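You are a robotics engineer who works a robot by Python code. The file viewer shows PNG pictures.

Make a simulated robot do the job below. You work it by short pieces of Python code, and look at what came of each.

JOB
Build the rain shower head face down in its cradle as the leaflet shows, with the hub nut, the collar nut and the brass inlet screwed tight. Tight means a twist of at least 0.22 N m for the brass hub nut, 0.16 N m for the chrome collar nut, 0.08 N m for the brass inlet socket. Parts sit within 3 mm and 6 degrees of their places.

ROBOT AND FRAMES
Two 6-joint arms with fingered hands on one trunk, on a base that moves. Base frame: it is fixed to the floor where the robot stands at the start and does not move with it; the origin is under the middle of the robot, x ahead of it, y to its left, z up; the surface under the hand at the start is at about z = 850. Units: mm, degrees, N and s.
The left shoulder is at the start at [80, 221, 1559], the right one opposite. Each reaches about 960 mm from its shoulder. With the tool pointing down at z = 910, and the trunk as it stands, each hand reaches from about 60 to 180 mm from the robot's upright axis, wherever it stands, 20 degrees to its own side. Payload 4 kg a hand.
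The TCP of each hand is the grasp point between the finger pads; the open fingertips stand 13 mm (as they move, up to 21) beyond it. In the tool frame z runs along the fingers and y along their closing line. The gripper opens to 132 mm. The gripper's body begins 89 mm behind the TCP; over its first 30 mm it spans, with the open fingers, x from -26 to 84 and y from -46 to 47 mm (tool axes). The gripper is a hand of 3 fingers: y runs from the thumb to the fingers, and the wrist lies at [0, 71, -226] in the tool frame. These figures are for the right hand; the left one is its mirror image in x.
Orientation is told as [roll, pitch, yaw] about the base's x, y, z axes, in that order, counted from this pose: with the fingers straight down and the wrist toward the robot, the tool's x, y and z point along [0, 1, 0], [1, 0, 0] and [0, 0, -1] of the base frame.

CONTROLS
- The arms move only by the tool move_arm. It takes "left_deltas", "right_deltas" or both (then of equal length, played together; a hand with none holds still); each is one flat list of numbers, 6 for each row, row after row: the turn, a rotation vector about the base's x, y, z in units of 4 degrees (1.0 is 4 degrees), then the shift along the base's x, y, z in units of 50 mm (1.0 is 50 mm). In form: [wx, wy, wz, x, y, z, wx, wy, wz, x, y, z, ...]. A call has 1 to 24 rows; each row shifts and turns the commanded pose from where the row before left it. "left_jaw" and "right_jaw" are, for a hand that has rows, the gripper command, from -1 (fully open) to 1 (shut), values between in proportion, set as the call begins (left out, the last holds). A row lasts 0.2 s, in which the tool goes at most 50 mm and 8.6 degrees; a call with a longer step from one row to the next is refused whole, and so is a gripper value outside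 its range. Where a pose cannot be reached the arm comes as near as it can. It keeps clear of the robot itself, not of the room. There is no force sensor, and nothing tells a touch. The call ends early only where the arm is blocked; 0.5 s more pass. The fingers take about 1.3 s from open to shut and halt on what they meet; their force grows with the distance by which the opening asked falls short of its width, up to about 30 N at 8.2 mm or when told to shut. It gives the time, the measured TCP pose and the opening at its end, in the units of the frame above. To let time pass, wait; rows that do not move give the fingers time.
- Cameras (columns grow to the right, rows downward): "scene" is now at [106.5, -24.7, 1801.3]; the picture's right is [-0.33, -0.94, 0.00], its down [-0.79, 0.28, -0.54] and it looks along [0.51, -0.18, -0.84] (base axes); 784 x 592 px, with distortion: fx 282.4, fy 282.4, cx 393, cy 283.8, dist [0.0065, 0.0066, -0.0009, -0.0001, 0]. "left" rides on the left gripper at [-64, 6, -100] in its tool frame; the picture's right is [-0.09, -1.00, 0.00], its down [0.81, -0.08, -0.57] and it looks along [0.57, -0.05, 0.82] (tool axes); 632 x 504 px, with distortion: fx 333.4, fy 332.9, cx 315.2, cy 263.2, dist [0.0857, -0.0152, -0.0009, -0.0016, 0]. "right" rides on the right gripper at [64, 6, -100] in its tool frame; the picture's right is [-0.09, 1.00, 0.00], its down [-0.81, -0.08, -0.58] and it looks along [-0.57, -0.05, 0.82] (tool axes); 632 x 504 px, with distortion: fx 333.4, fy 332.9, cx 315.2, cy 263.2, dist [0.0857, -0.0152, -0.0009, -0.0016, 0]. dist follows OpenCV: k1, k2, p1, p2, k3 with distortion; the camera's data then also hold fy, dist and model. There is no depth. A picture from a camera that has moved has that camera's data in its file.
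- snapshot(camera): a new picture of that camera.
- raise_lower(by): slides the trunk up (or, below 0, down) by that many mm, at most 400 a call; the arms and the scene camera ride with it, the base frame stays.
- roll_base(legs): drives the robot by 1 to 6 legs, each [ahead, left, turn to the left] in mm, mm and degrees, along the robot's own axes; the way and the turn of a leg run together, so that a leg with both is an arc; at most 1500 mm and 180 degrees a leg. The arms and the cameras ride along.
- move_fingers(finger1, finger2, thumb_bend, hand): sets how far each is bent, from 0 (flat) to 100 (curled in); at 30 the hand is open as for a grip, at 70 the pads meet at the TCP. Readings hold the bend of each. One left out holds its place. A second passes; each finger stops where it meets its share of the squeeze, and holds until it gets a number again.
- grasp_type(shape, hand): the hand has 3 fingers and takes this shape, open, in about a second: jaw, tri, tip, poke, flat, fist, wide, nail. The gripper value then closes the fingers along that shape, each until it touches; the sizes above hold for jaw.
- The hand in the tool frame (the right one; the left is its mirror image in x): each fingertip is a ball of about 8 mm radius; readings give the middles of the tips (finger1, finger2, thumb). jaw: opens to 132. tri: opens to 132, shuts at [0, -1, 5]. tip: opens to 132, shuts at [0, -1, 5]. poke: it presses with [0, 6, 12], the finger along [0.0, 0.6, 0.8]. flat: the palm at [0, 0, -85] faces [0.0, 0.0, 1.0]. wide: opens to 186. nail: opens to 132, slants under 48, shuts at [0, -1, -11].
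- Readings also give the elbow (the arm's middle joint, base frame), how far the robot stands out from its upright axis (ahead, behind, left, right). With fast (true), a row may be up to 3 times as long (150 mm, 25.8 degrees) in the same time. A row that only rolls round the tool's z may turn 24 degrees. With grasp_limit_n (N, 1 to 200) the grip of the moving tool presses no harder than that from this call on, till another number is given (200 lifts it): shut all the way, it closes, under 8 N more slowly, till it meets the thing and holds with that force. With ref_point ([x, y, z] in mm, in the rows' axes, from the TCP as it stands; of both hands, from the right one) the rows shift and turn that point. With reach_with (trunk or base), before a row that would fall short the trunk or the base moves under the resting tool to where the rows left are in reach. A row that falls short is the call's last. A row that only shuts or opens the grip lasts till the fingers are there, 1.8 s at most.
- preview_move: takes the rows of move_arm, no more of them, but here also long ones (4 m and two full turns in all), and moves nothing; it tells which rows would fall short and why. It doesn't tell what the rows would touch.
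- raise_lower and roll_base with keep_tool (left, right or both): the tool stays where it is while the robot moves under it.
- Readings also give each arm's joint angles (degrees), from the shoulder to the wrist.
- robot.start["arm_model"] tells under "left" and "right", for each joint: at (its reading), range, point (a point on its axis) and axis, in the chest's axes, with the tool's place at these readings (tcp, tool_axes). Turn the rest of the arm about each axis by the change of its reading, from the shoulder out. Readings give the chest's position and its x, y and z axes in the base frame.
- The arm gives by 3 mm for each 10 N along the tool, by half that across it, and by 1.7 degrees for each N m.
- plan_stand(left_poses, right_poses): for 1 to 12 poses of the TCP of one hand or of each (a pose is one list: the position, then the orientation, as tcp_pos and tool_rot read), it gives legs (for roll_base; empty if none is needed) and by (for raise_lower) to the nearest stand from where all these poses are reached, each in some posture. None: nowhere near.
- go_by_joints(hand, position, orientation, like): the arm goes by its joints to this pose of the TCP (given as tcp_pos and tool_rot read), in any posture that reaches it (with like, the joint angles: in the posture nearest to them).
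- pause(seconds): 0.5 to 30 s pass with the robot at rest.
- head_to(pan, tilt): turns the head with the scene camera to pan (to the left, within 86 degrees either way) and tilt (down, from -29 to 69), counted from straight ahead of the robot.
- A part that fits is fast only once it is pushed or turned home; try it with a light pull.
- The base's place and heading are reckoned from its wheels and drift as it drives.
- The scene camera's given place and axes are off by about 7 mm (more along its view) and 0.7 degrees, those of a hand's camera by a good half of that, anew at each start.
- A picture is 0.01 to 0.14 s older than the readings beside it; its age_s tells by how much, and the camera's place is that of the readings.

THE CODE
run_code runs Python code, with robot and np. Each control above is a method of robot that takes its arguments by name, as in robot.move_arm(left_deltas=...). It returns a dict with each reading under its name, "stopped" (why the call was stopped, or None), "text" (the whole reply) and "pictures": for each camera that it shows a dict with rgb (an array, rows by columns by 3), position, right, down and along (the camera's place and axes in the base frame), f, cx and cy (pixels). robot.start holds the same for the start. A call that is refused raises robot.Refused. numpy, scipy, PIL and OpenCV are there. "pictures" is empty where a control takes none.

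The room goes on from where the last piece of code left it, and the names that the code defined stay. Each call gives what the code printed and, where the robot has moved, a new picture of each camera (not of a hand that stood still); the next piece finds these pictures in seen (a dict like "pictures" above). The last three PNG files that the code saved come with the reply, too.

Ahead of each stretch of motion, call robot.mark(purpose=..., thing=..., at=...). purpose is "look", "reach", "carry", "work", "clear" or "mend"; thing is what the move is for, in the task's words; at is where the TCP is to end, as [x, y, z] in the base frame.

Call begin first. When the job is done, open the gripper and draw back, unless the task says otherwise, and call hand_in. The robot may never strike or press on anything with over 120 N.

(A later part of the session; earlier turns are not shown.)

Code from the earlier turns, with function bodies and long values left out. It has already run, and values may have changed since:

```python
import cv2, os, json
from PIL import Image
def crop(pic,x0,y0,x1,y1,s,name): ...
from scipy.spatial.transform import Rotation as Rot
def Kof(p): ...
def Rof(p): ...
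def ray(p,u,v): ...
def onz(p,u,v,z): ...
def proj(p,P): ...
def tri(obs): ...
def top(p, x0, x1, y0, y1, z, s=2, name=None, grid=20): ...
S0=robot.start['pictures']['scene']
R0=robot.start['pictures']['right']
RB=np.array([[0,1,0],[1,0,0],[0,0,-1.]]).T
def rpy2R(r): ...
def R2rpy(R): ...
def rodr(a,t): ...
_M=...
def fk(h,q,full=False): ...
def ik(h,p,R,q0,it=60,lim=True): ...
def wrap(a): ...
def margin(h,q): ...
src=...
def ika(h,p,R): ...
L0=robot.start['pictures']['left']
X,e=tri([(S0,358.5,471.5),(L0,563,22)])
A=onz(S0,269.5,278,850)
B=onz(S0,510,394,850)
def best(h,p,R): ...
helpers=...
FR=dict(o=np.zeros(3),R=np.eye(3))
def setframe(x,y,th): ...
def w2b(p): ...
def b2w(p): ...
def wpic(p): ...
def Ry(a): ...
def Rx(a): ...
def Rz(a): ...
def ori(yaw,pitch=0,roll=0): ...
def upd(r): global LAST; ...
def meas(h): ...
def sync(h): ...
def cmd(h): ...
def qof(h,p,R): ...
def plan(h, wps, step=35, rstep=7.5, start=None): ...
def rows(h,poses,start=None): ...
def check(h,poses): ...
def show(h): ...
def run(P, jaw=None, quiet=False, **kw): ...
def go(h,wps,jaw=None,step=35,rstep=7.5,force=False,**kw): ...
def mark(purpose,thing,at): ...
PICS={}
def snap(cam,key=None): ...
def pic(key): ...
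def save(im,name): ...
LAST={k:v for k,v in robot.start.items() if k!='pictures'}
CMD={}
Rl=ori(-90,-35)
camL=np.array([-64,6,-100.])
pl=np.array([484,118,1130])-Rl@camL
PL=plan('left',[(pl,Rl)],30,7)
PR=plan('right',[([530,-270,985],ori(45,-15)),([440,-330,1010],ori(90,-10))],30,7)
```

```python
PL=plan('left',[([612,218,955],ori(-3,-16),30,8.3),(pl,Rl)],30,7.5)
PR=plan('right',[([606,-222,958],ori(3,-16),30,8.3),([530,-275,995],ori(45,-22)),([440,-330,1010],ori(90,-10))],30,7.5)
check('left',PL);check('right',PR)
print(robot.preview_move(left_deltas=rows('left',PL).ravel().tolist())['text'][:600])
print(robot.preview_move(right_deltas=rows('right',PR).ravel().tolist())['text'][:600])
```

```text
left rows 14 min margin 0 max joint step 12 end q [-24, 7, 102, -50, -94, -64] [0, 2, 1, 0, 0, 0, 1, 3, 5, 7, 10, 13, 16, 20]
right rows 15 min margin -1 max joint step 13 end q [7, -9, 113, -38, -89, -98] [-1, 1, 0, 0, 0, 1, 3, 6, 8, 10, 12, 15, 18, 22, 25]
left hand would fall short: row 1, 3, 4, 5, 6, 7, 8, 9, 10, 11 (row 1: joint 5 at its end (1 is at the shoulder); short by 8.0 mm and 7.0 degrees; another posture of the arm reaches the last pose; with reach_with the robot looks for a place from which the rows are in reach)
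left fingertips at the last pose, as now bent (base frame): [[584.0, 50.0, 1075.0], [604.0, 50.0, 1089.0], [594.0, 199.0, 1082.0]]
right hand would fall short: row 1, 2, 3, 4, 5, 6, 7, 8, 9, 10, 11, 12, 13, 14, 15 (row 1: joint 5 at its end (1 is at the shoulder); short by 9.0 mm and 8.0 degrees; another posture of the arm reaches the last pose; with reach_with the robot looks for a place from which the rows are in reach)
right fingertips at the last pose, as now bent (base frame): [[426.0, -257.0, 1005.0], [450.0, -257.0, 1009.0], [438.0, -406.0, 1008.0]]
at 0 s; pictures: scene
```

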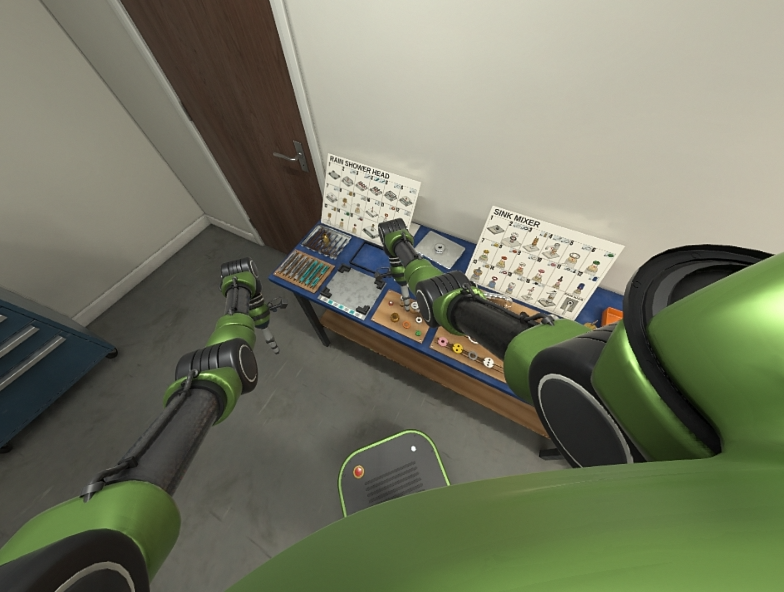

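```python
def prev(h,poses):
    r=robot.preview_move(**{h+'_deltas':rows(h,poses).ravel().tolist()});return r
r=prev('left',[(pl,Rl)]);print(r.keys());print(r['text'])
C=np.array(LAST['chest axes']);c=np.array(LAST['chest position'])
for j5 in (-115.9,-114,-112,-110,-108,-105,-100):
    for h in ('left','right'):
        q=_M[h]['at'].copy();q[4]=j5
        p,R=fk(h,q);P=(C.T@p+c,C.T@R)
        print(j5,P[0].round(),R2rpy(P[1]).round(1),prev(h,[P])['text'].split('\n')[0][:170])
```

```text
dict_keys(['stopped', 'text', 'left hand would fall short', 'left fingertips at the last pose, as now bent (base frame)', 'pictures'])
left hand would fall short: row 1 (row 1: joint 5 at its end (1 is at the shoulder); short by 172.0 mm and 94.0 degrees; another posture of the arm reaches the last pose; with reach_with the robot looks for a place from which the rows are in reach)
left fingertips at the last pose, as now bent (base frame): [[584.0, 50.0, 1075.0], [604.0, 50.0, 1089.0], [594.0, 199.0, 1083.0]]
-115.9 [598. 221. 945.] [-0.  -0.3 -0.1] left hand would fall short: row 1 (row 1: joint 5 at its end (1 is at the shoulder); short by 4.0 mm and 0.0 degrees; no clear posture reaches the last pose from here; it
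-115.9 [ 597. -221.  945.] [-0.  -0.1  0. ] right hand would fall short: row 1 (row 1: joint 5 at its end (1 is at the shoulder); short by 5.0 mm and 0.0 degrees; no clear posture reaches the last pose from here; i
-114 [605. 221. 943.] [-0.  -2.2 -0.1] every row is in reach
-114 [ 605. -221.  943.] [-0. -2.  0.] every row is in reach
-112 [613. 221. 941.] [-0.  -4.2 -0.1] every row is in reach
-112 [ 613. -221.  941.] [-0. -4.  0.] every row is in reach
-110 [621. 221. 939.] [-0.  -6.2 -0.1] every row is in reach
-110 [ 621. -221.  939.] [-0. -6.  0.] every row is in reach
-108 [630. 221. 938.] [-0.  -8.2 -0.1] every row is in reach
-108 [ 629. -221.  937.] [-0. -8.  0.] every row is in reach
-105 [642. 221. 936.] [ -0.  -11.2  -0.1] every row is in reach
-105 [ 641. -221.  936.] [ -0. -11.   0.] every row is in reach
-100 [662. 221. 935.] [  0.  -16.2  -0.1] every row is in reach
-100 [ 662. -221.  934.] [ -0. -16.   0.] every row is in reach
at 0 s; pictures: scene
```

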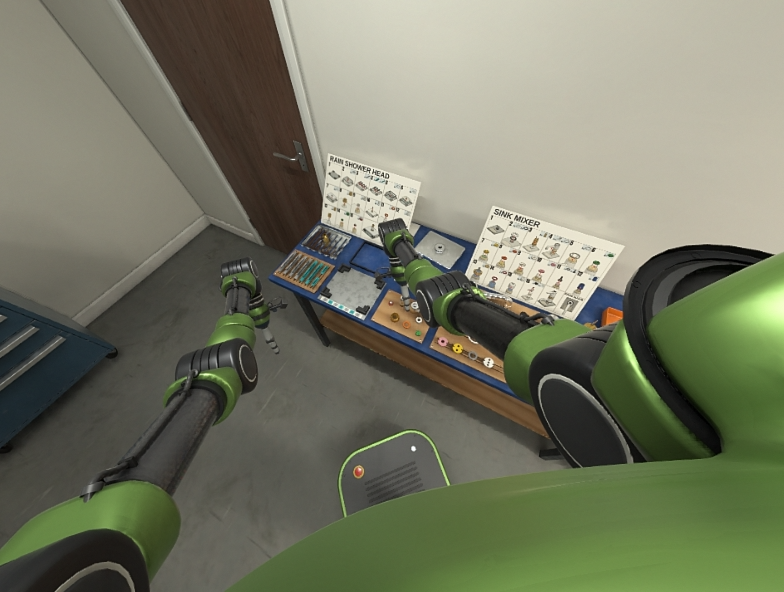

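```python
def fkw(h,q):
    C=np.array(LAST['chest axes']);c=np.array(LAST['chest position']);p,R=fk(h,q)
    return b2w(C.T@p+c),FR['R'].T@C.T@R
def planq(h,tg,step=35,rstep=7.5,ease=None):
    p0,R0_=cmd(h);qa=qof(h,p0,R0_);qb=qof(h,*tg)
    for n in range(2,80):
        out=[]
        for i in range(1,n+1):
            s=np.full(6,i/n)
            if ease: s=s**np.array(ease)
            out.append(fkw(h,qa+(qb-qa)*s))
        out[-1]=(np.array(tg[0],float),tg[1])
        r=rows(h,out)
        if np.linalg.norm(r[:,:3],axis=1).max()*4<=rstep and np.linalg.norm(r[:,3:],axis=1).max()*50<=step: break
    return out
PL=planq('left',(pl,Rl));PR=planq('right',([440,-330,1010],ori(90,-10)))
for h,P in (('left',PL),('right',PR)):
    check(h,P);print(np.array([x[0] for x in P]).round().tolist());print(prev(h,P)['text'][:400])
```

```text
left rows 14 min margin 2 max joint step 5 end q [-24, 7, 102, -50, -94, -64] [2, 3, 5, 6, 8, 9, 10, 12, 13, 15, 16, 18, 19, 20]
[[611.0, 213.0, 942.0], [620.0, 204.0, 943.0], [627.0, 195.0, 945.0], [632.0, 186.0, 950.0], [636.0, 177.0, 957.0], [638.0, 168.0, 965.0], [638.0, 160.0, 975.0], [636.0, 152.0, 987.0], [633.0, 144.0, 1000.0], [628.0, 138.0, 1014.0], [622.0, 133.0, 1030.0], [614.0, 128.0, 1047.0], [605.0, 126.0, 1065.0], [594.0, 124.0, 1085.0]]
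every row is in reach
left fingertips at the last pose, as now bent (base frame): [[584.0, 50.0, 1075.0], [604.0, 50.0, 1089.0], [594.0, 199.0, 1083.0]]
right rows 14 min margin 2 max joint step 7 end q [7, -9, 113, -38, -89, -98] [2, 4, 6, 8, 9, 11, 13, 15, 16, 18, 20, 22, 23, 25]
[[604.0, -224.0, 934.0], [605.0, -229.0, 928.0], [604.0, -234.0, 924.0], [600.0, -240.0, 923.0], [593.0, -246.0, 923.0], [584.0, -252.0, 926.0], [573.0, -259.0, 930.0], [559.0, -267.0, 936.0], [543.0, -275.0, 944.0], [526.0, -284.0, 953.0], [506.0, -295.0, 964.0], [486.0, -306.0, 977.0], [463.0, -317.0, 992.0], [440.0, -330.0, 1010.0]]
every row is in reach
right fingertips at the last pose, as now bent (base frame): [[427.0, -258.0, 1005.0], [450.0, -258.0, 1009.0], [438.0, -407.0, 1008.0]]
at 0 s; pictures: scene
```

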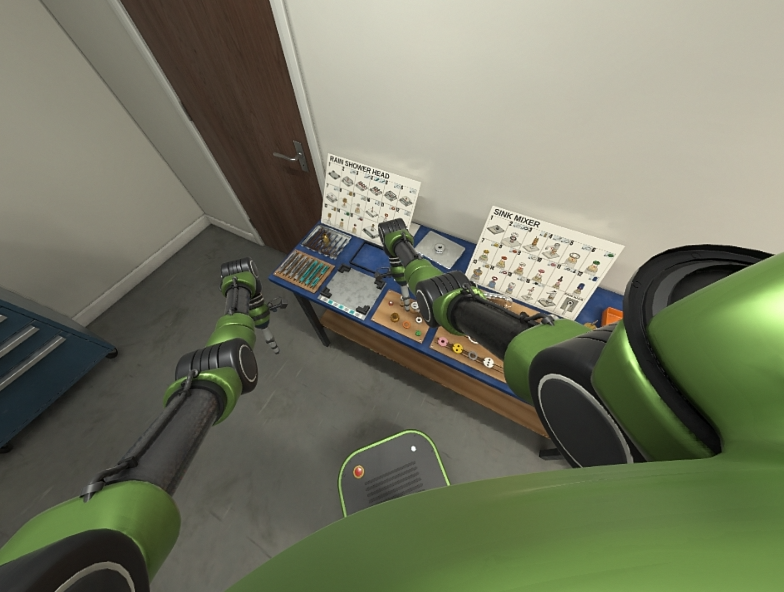

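```python
PR=planq('right',([450,-330,1010],ori(90,-10)),ease=[1,1.3,0.95,1,0.75,1])
def tipz(P): return [int(min((p+R@np.array(t))[2] for t in ([12,74,5],[-12,74,5],[0,-75,4]))-8) for p,R in P]
check('right',PR);print(tipz(PR));t=prev('right',PR)['text'];print(t[:300])
if 'every row' in t and min(tipz(PR))>=924:
    mark('look','leaflet of the rain shower head',pl)
    run({'left':PL,'right':PR})
    th=np.radians(-46.4)
    V=np.array([[np.sin(th)/th,-(1-np.cos(th))/th],[(1-np.cos(th))/th,np.sin(th)/th]])
    leg=np.linalg.solve(V,[414,234]);print(leg)
```

```text
right rows 20 min margin 3 max joint step 5 end q [7, -7, 112, -39, -90, -98] 
[931, 932, 933, 934, 935, 936, 937, 939, 941, 943, 945, 948, 952, 956, 961, 966, 973, 980, 988, 994]
every row is in reach
right fingertips at the last pose, as now bent (base frame): [[437.0, -258.0, 1005.0], [460.0, -258.0, 1009.0], [448.0, -407.0, 1008.0]]
left t 5.5 tcp [ 591.   123.4 1086.2] rpy [ 35.    0.1 -90.2] err [-2.8 -0.6  1.4] [ 0.1 -0.  -0.2] w 131.8 bend [30.0, 30.0, 30.0] stop None
right t 5.5 tcp [ 449.9 -330.9 1013.4] rpy [-10.2  -0.2  90.2] err [-0.1 -0.9  3.4] [ 0.2 -0.2  0.2] w 132.0 bend [30.0, 30.0, 30.0] stop None
[296.37222043 388.70471066]
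at 5 s; pictures: scene, right, left
```

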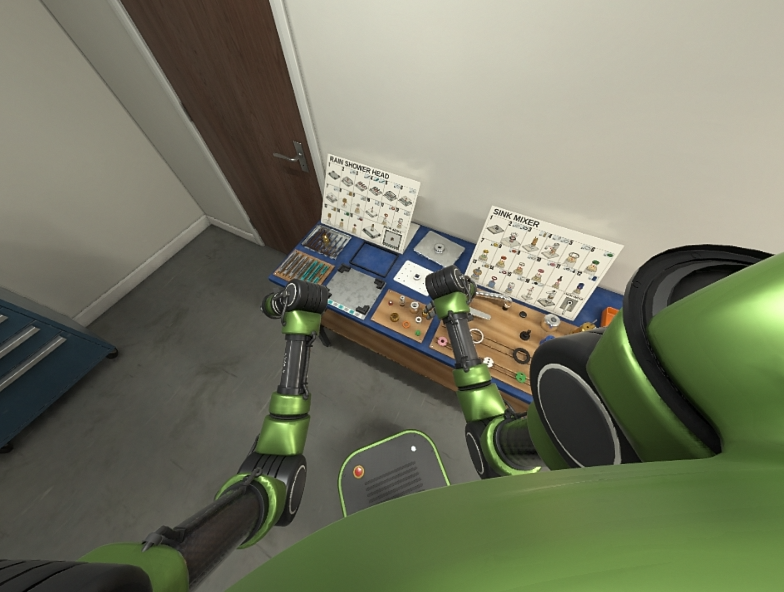

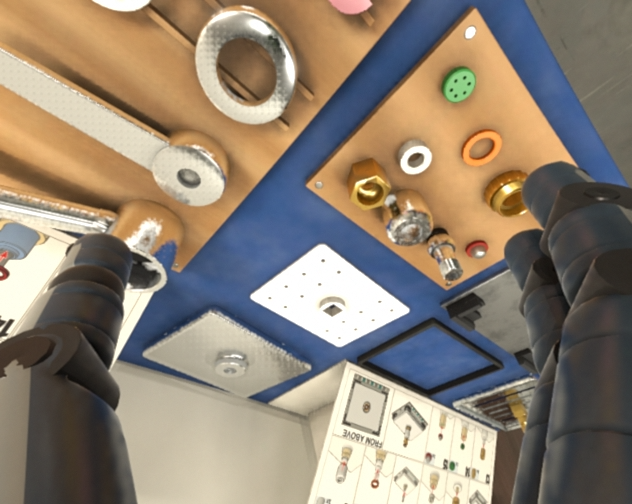

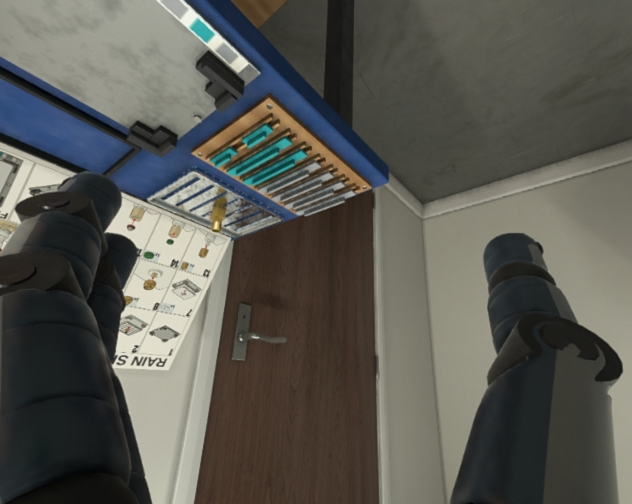

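```python
PICS['S1']=seen['scene'];PICS['R1']=seen['right'];PICS['L1']=seen['left']
robot.mark(purpose='look',thing='leaflet of the rain shower head',at=[914.,-110.,1085.])
r=upd(robot.roll_base(legs=[[296,389,-46.4]]));print(r['text'])
r=upd(robot.head_to(pan=0,tilt=57));print(r['head pan, tilt'])
```

```text
time: 9.2
left_tcp_pos: [897.4, -129.8, 1086.4]
left_tool_rot: [34.9, 0.0, -138.1]
left_gripper_width: 131.8
left_shape: jaw
left_bend: [30.0, 30.0, 30.0]
left_fingertips: [[-11.8, 73.7, 4.9], [11.9, 74.3, 5.2], [0.0, -75.0, 3.7]]
left_joint angles: [-23.8, 6.3, 0.0, 103.9, -50.1, -94.6, -64.8]
left_elbow: [653.7, 236.1, 1188.6]
right_tcp_pos: [464.8, -331.5, 1013.6]
right_tool_rot: [-10.0, -0.2, 42.3]
right_gripper_width: 132.0
right_shape: jaw
right_bend: [30.0, 30.0, 30.0]
right_fingertips: [[11.9, 73.9, 5.0], [-12.1, 74.1, 5.2], [0.7, -76.0, 3.4]]
right_joint angles: [7.1, -7.3, 0.0, 112.8, -38.1, -89.7, -98.8]
right_elbow: [294.8, 26.6, 1181.7]
trunk travel left (down, up): [-811.0, 29.0]
robot x, y, heading: [408.2, 225.3, -47.6]
stands out: [613.0, 290.0, 314.0, 419.0]
chest position: [412.1, 223.3, 1559.1]
chest axes: [[0.6708, -0.7416, -0.0014], [0.7416, 0.6708, 0.0007], [0.0004, -0.0015, 1.0]]
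head pan, tilt: [-19.4, 57.2]
[0.1, 57.0]
at 10 s; pictures: scene, right, left
```

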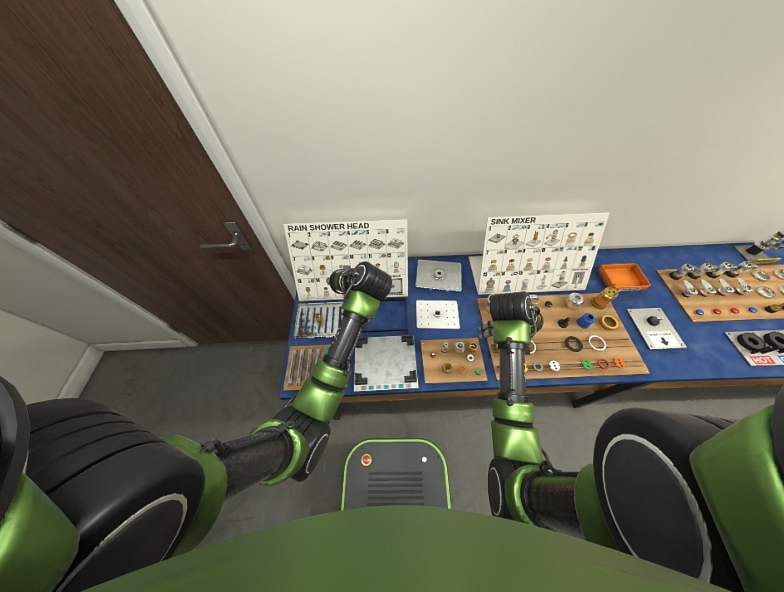

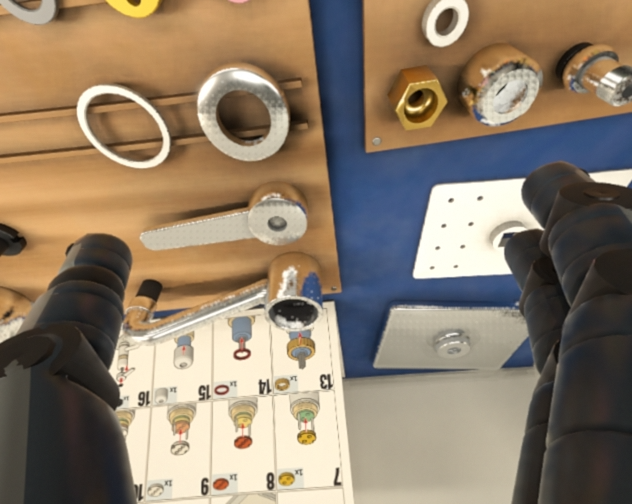

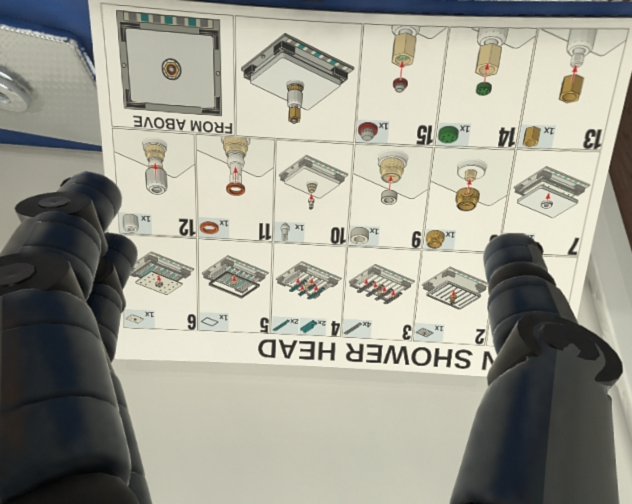

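```python
def snapavg(cam,key=None,n=4):
    ps=[robot.snapshot(camera=cam)['pictures'][cam] for i in range(n)]
    p=dict(ps[-1]);p['rgb']=np.mean([q['rgb'].astype(float) for q in ps],0).round().astype(np.uint8)
    if key:PICS[key]=p
    return wpic(p)
setframe(408.2,225.3,-46.4);sync('left');sync('right')
L2=snapavg('left','L2',6);R2=snapavg('right','R2');S2=snapavg('scene','S2')
im=L2['rgb'][::-1,::-1]
def big(im,x0,y0,x1,y1,s,name): save(cv2.resize(np.ascontiguousarray(im[y0:y1,x0:x1]),None,fx=s,fy=s,interpolation=cv2.INTER_LANCZOS4),name)
big(im,130,150,530,275,4,'a.png')
big(im,20,255,530,380,3.3,'b.png')
big(im,0,345,550,504,3,'c.png')
```

```text
at 10 s; pictures: a.png, b.png, c.png
```

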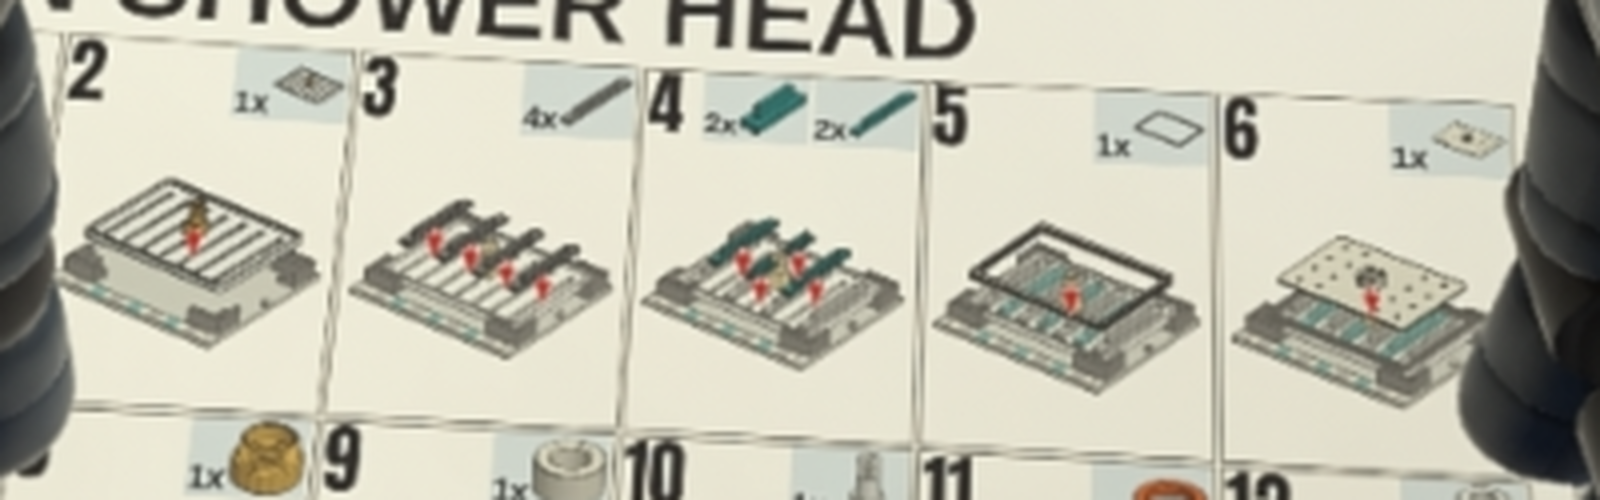

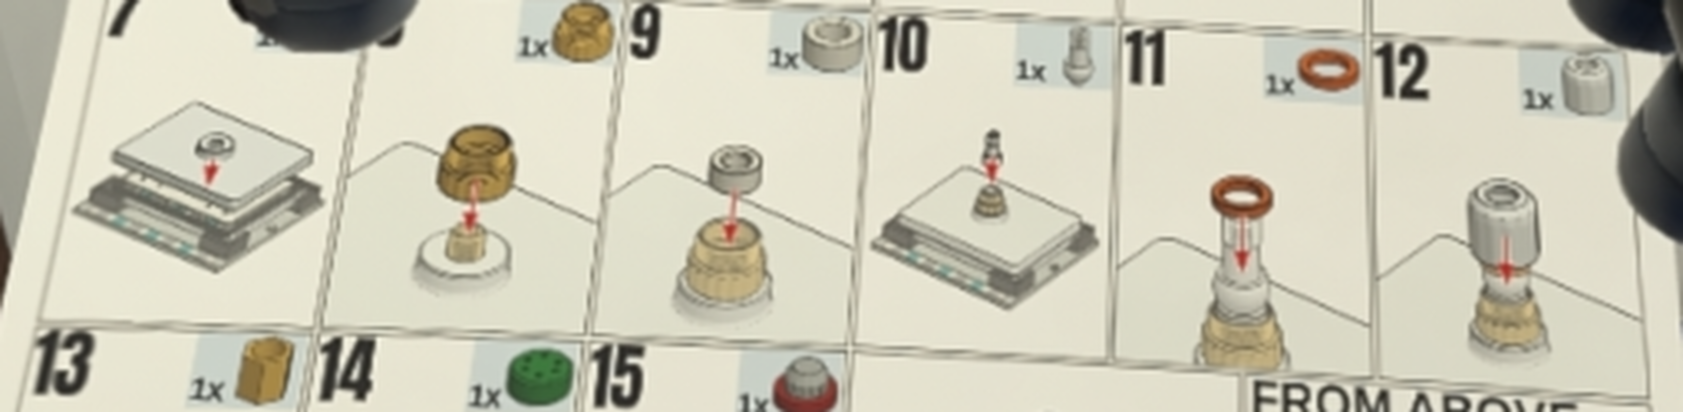

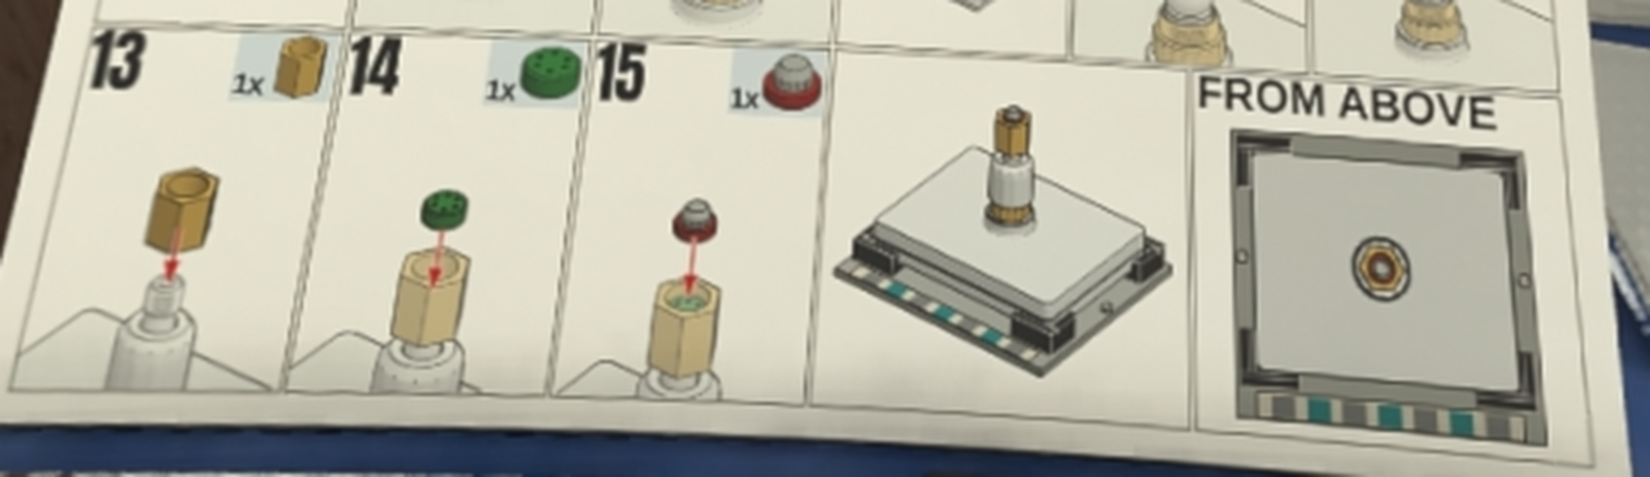

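```python
top(S2,280,900,-400,400,850,1.6,'a.png',50)
crop(S2,275,250,495,400,6,'b.png')
L1=pic('L1')
top(L1,280,720,-100,400,855,2.5,'c.png',50)
```

```text
at 10 s; pictures: a.png, b.png, c.png
```

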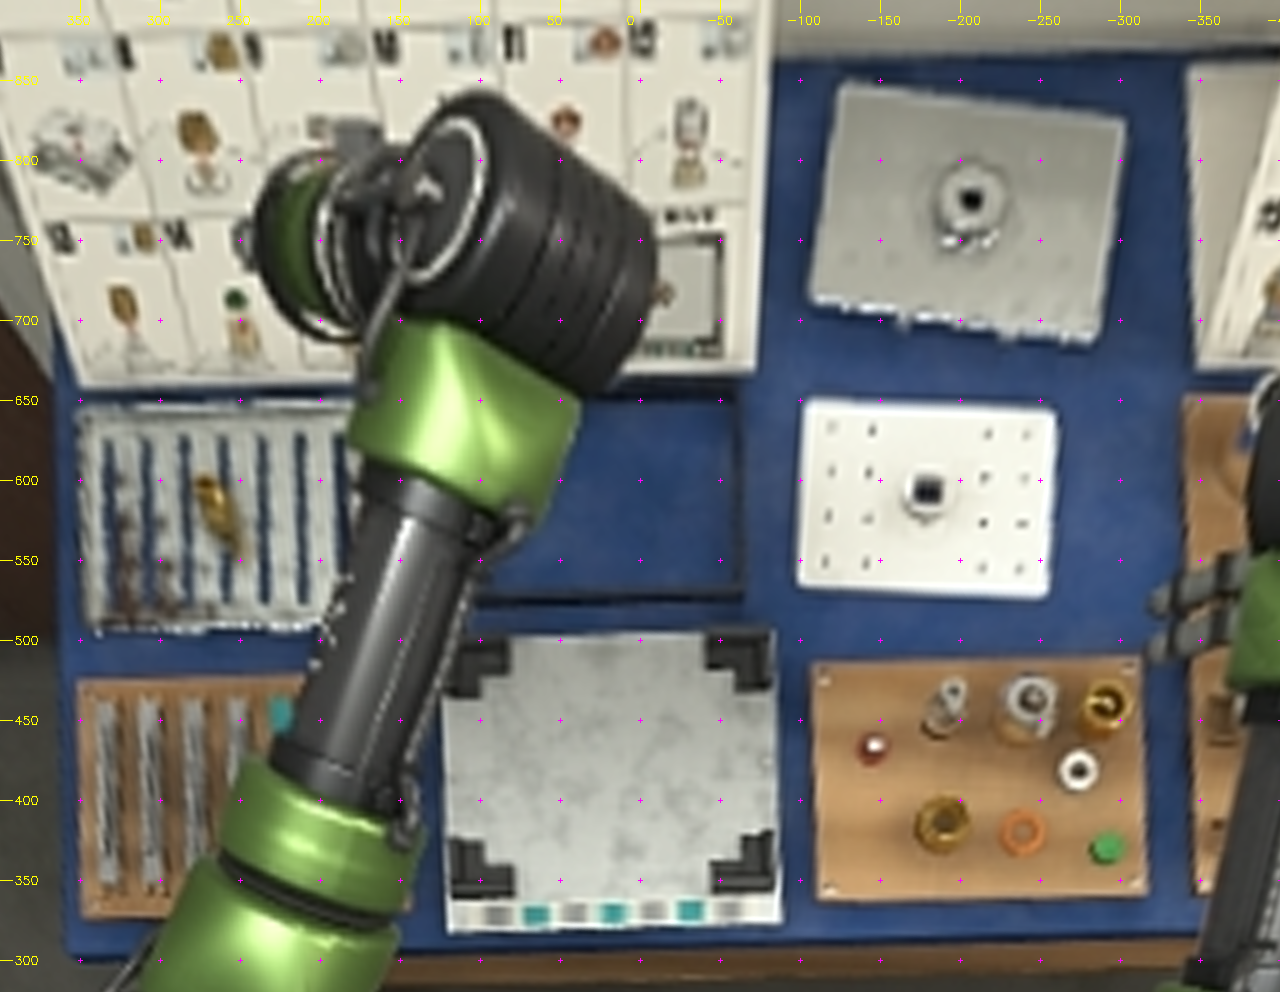

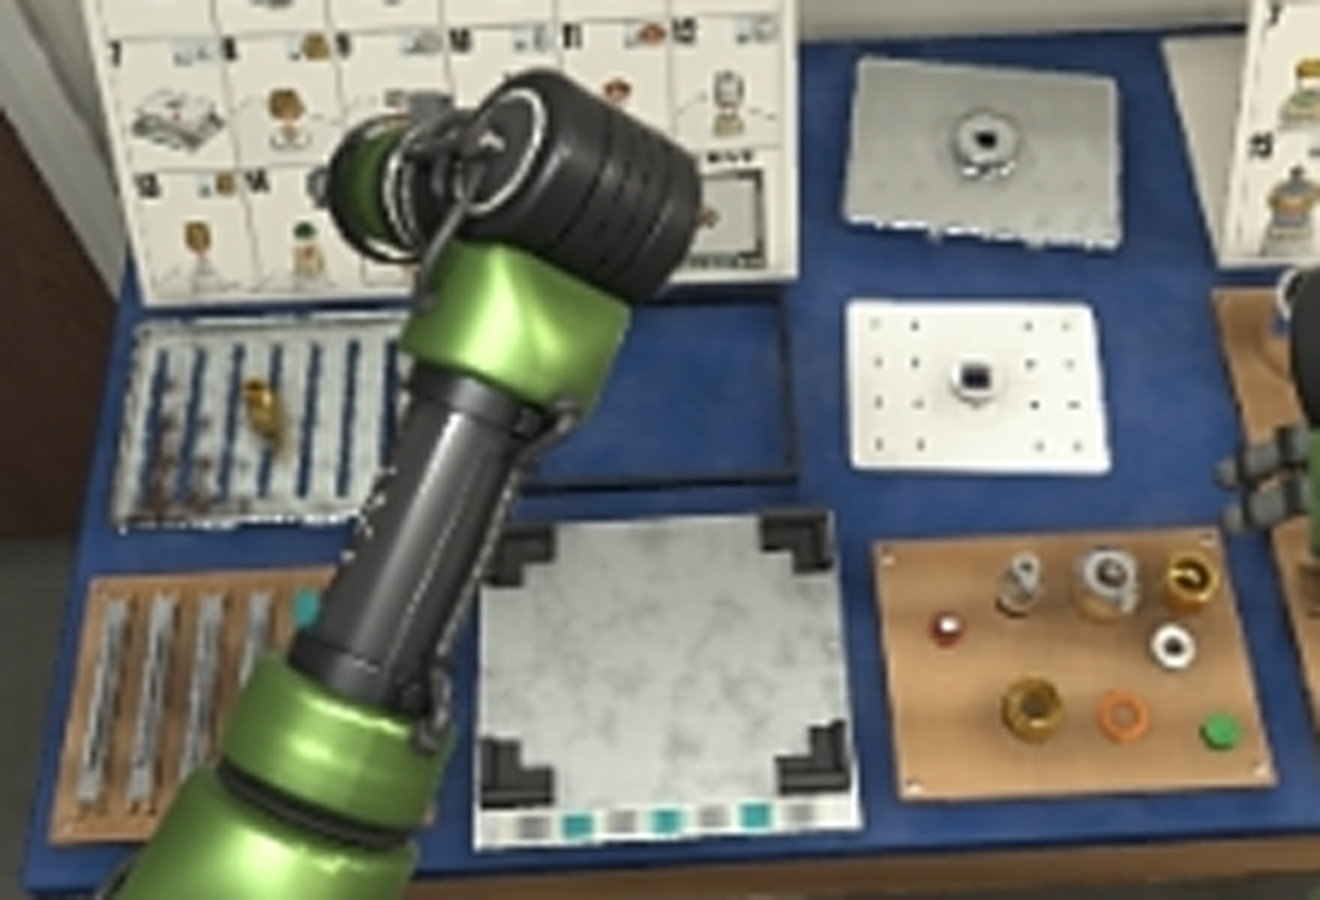

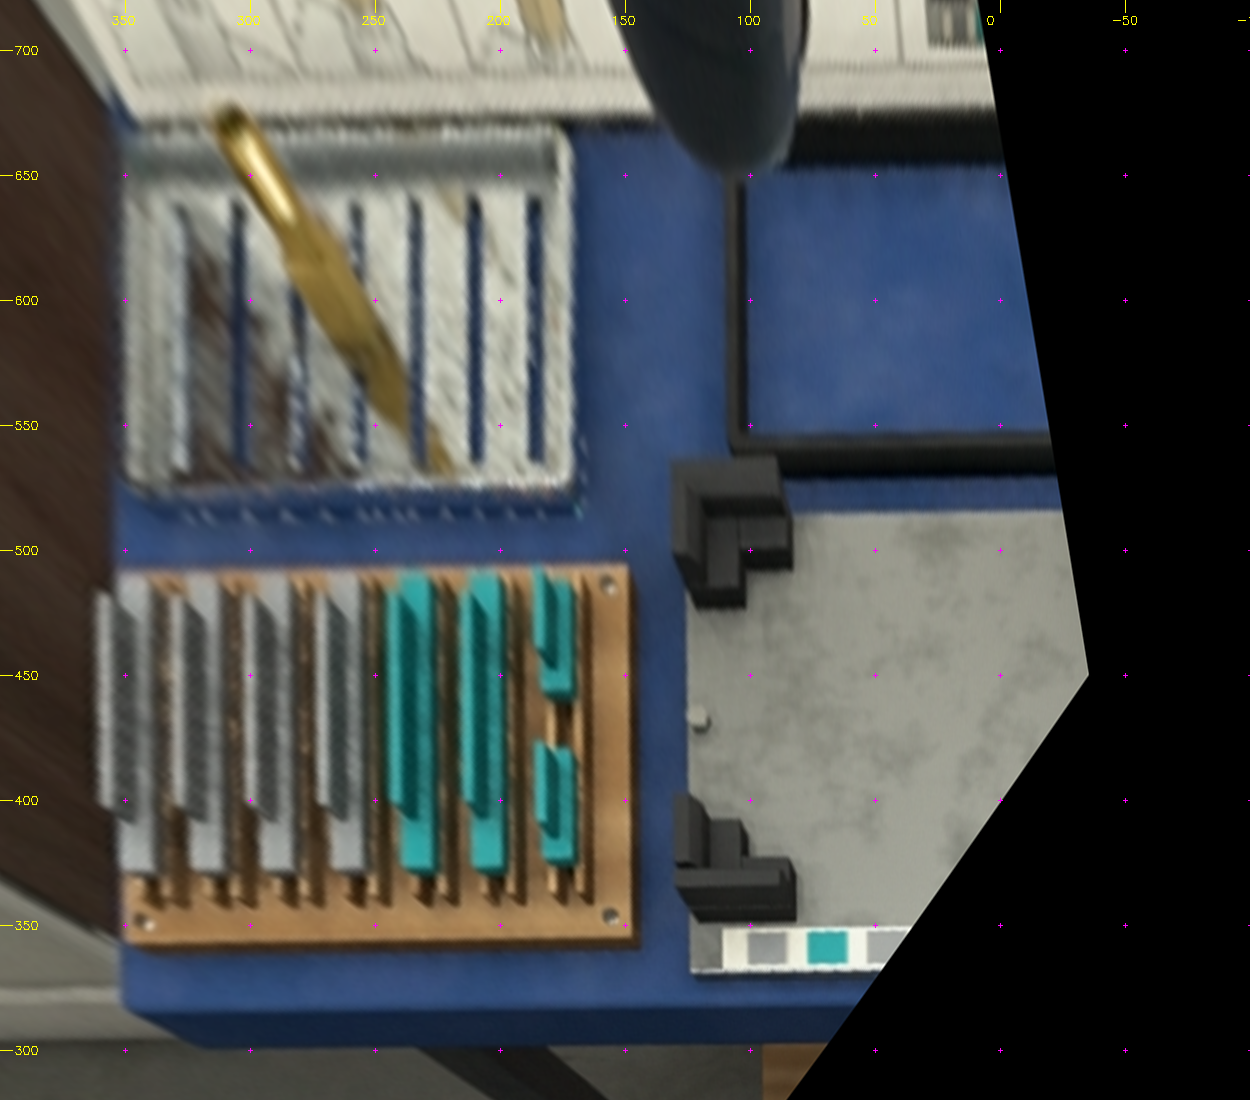

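```python
pA=np.array([410,150,1020.]);RA=ori(-90,-3)
P=plan('left',[(pA,RA)],35,7);check('left',P)
t=prev('left',P)['text'];print(t[:200])
if 'every row' in t:
    mark('look','cradle, nozzle strips and face plate',pA)
    run({'left':P})
    L3=snapavg('left','L3');S3=snapavg('scene','S3')
    top(L3,310,690,-110,380,855,3,'a.png',50)
```

```text
left rows 6 min margin 0 max joint step 4 end q [-23, -5, 112, -42, -116, -81] [16, 12, 8, 5, 1, 0]
left hand would fall short: row 6 (row 6: joint 5 at its end (1 is at the shoulder); short by 10.0 mm and 2.0 degrees; no clear posture reaches the last pose from here; it does with the base -100.0 mm
at 10 s; pictures: scene
```

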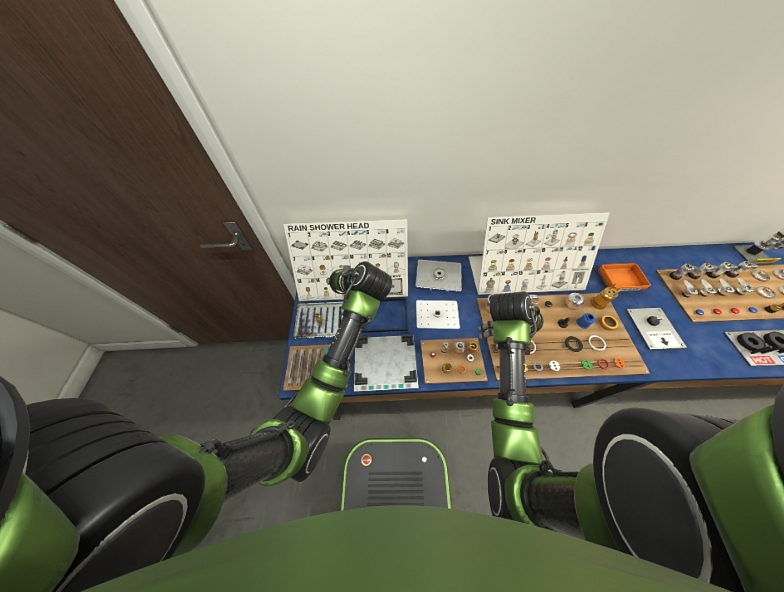

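```python
for ch in (0,28):
  for nm,p in dict(slotL=[420,90,900],slotC=[420,17,900],slotR=[420,-55,900],slotR_low=[420,-55,875],faceC=[420,17,950],face=[575,258,880],strip=[410,335,900]).items():
    print(ch,nm,[(y,None if qof('left',np.array(p)-[0,0,ch],ori(y)) is None else int(margin('left',qof('left',np.array(p)-[0,0,ch],ori(y))))) for y in (-90,90)])
pA=np.array([415,160,1005.]);RA=ori(-102,-3)
P=plan('left',[(pA,RA)],35,7);check('left',P)
t=prev('left',P)['text'];print(t[:200])
if 'every row' in t:
    mark('look','cradle, nozzle strips and face plate',pA)
    run({'left':P})
    L3=snapavg('left','L3');S3=snapavg('scene','S3')
    top(L3,310,690,-110,380,855,3,'a.png',50)
```

```text
0 slotL [(-90, 8), (90, 33)]
0 slotC [(-90, 5), (90, 41)]
0 slotR [(-90, 4), (90, 47)]
0 slotR_low [(-90, 9), (90, 51)]
0 faceC [(-90, -1), (90, 34)]
0 face [(-90, 32), (90, 28)]
0 strip [(-90, 32), (90, 9)]
28 slotL [(-90, 12), (90, 37)]
28 slotC [(-90, 9), (90, 44)]
28 slotR [(-90, 9), (90, 51)]
28 slotR_low [(-90, 14), (90, 55)]
28 faceC [(-90, 2), (90, 38)]
28 face [(-90, 37), (90, 33)]
28 strip [(-90, 36), (90, 13)]
left rows 6 min margin 9 max joint step 5 end q [-21, -8, 112, -42, -106, -89] 
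every row is in reach
left fingertips at the last pose, as now bent (base frame): [[742.0, 7.0, 999.0], [754.0, -14.0, 1000.0], [875.0, 75.0, 1002.0]]
left t 12.3 tcp [ 414.5  161.5 1007.5] rpy [   3.1    0.8 -101.8] err [-0.5  1.5  2.5] [ 0.1 -0.2  0.2] w 131.8 bend [30.0, 30.0, 30.0] stop None
at 12 s; pictures: scene, left, a.png
```

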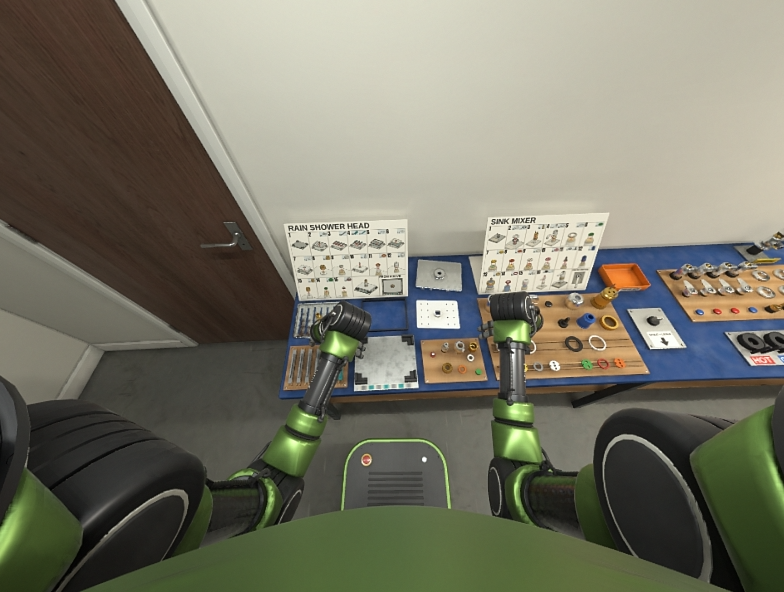

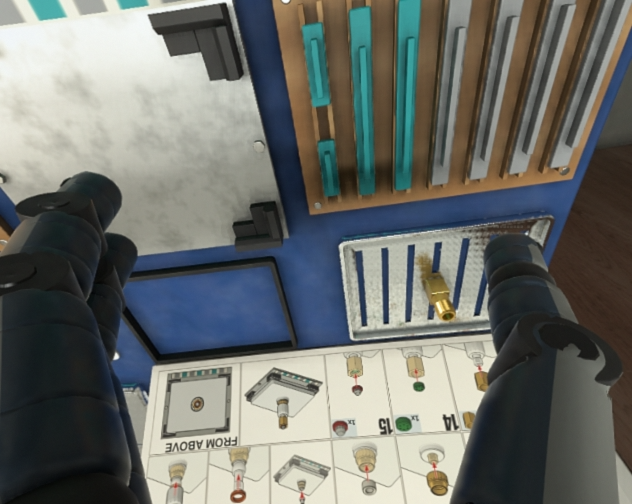

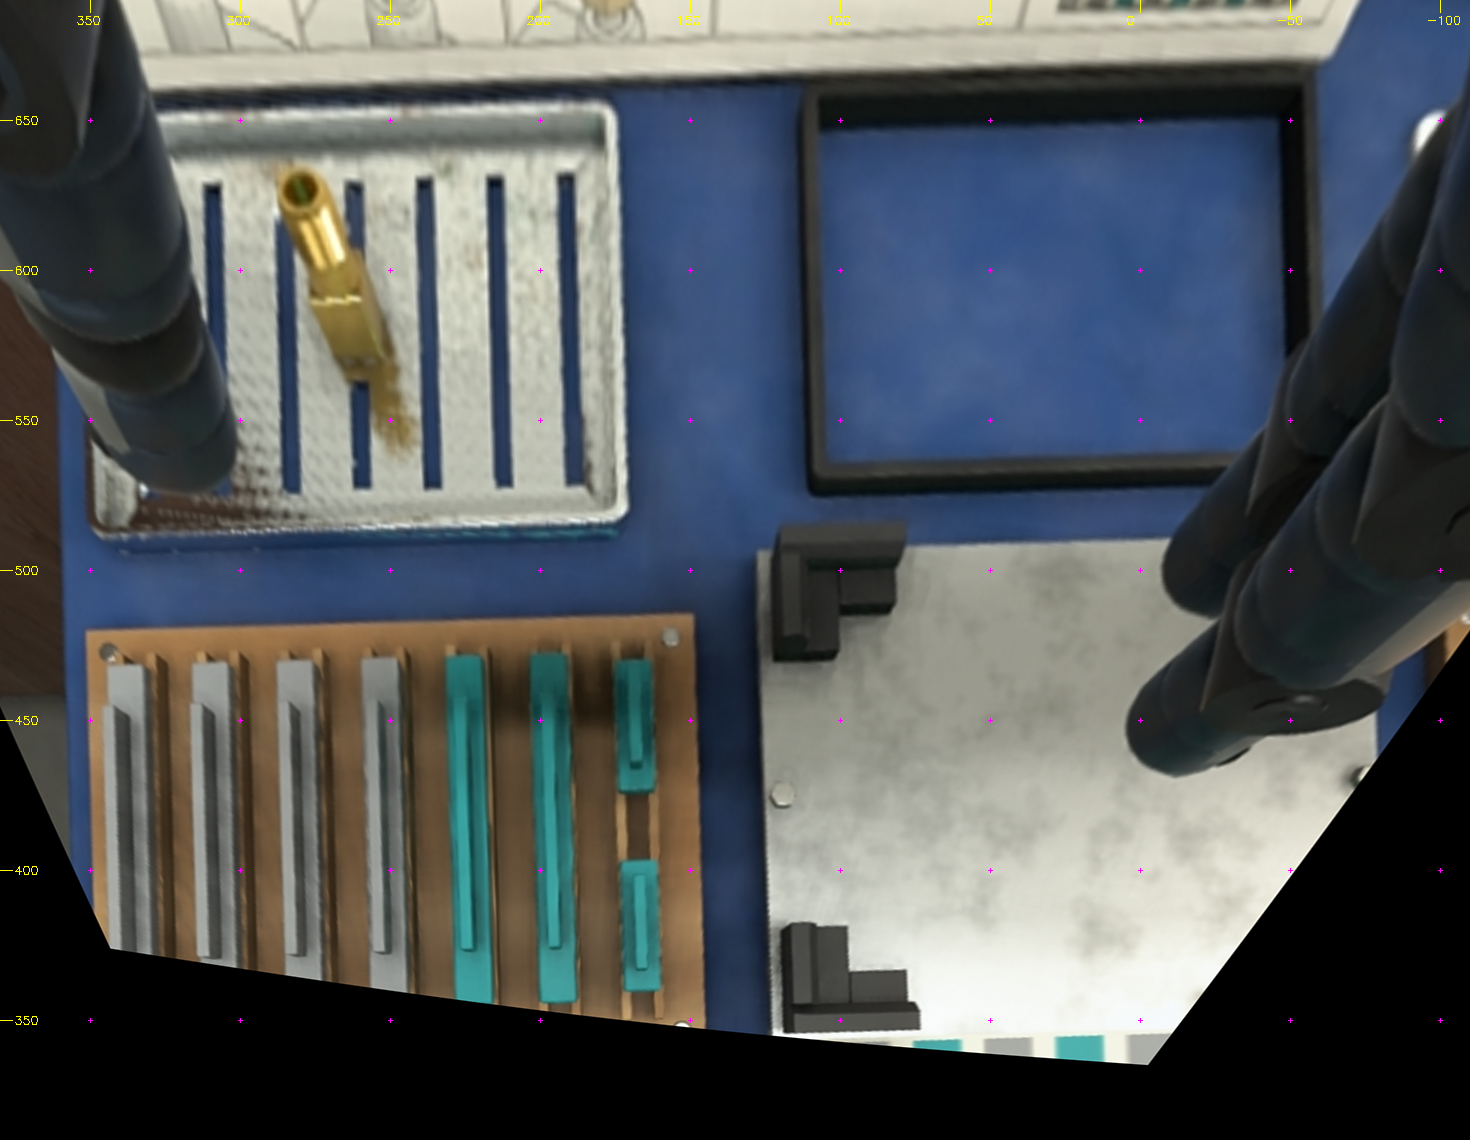

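```python
def toolpic(p,h,st):
    # camera pose in the tool frame
    tp=b2w(st[h+'_tcp_pos']);R=FR['R'].T@rpy2R(st[h+'_tool_rot'])
    q=dict(p);q['position']=R.T@(p['position']-tp)
    for k in ('right','down','along'):q[k]=R.T@p[k]
    return q
r=robot.snapshot(camera='left');print(r.keys());print(r['text'])
T=toolpic(L3,'left',LAST);print(T['position'],Rof(T))
Tr=toolpic(R2,'right',LAST);print(Tr['position'],Rof(Tr))
def drawtips(p,T,tips,name,s=2):
    im=cv2.resize(p['rgb'],None,fx=s,fy=s,interpolation=cv2.INTER_CUBIC)
    for t in tips:
        t=np.array(t,float);d=t-T['position'];d/=np.linalg.norm(d);a=np.cross(d,[0,0,1]);a/=np.linalg.norm(a);b=np.cross(d,a)
        c=np.array([t+8*(a*np.cos(x)+b*np.sin(x)) for x in np.linspace(0,2*np.pi,40)])
        uv=(proj(T,c)+0.5)*s-0.5
        cv2.polylines(im,[np.round(uv).astype(np.int32)],True,(255,255,0),1)
    save(im,name)
drawtips(L2,T,LAST['left_fingertips'],'a.png')
drawtips(R2,Tr,LAST['right_fingertips'],'b.png')
```

```text
dict_keys(['stopped', 'text', 'taken', 'pictures'])
taken
[-64.83560843   6.68643047 -97.75180575] [[-0.09297344 -0.99564633  0.00127598]
 [ 0.81362856 -0.07678417 -0.57623145]
 [ 0.57390091 -0.05262097  0.817243  ]]
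[ 63.82004376   4.86444632 -99.99299563] [[-0.09269658  0.99572274 -0.00240207]
 [-0.8146361  -0.07727276 -0.57470696]
 [-0.57239206 -0.05140907  0.81833859]]
at 12 s; pictures: a.png, b.png
```

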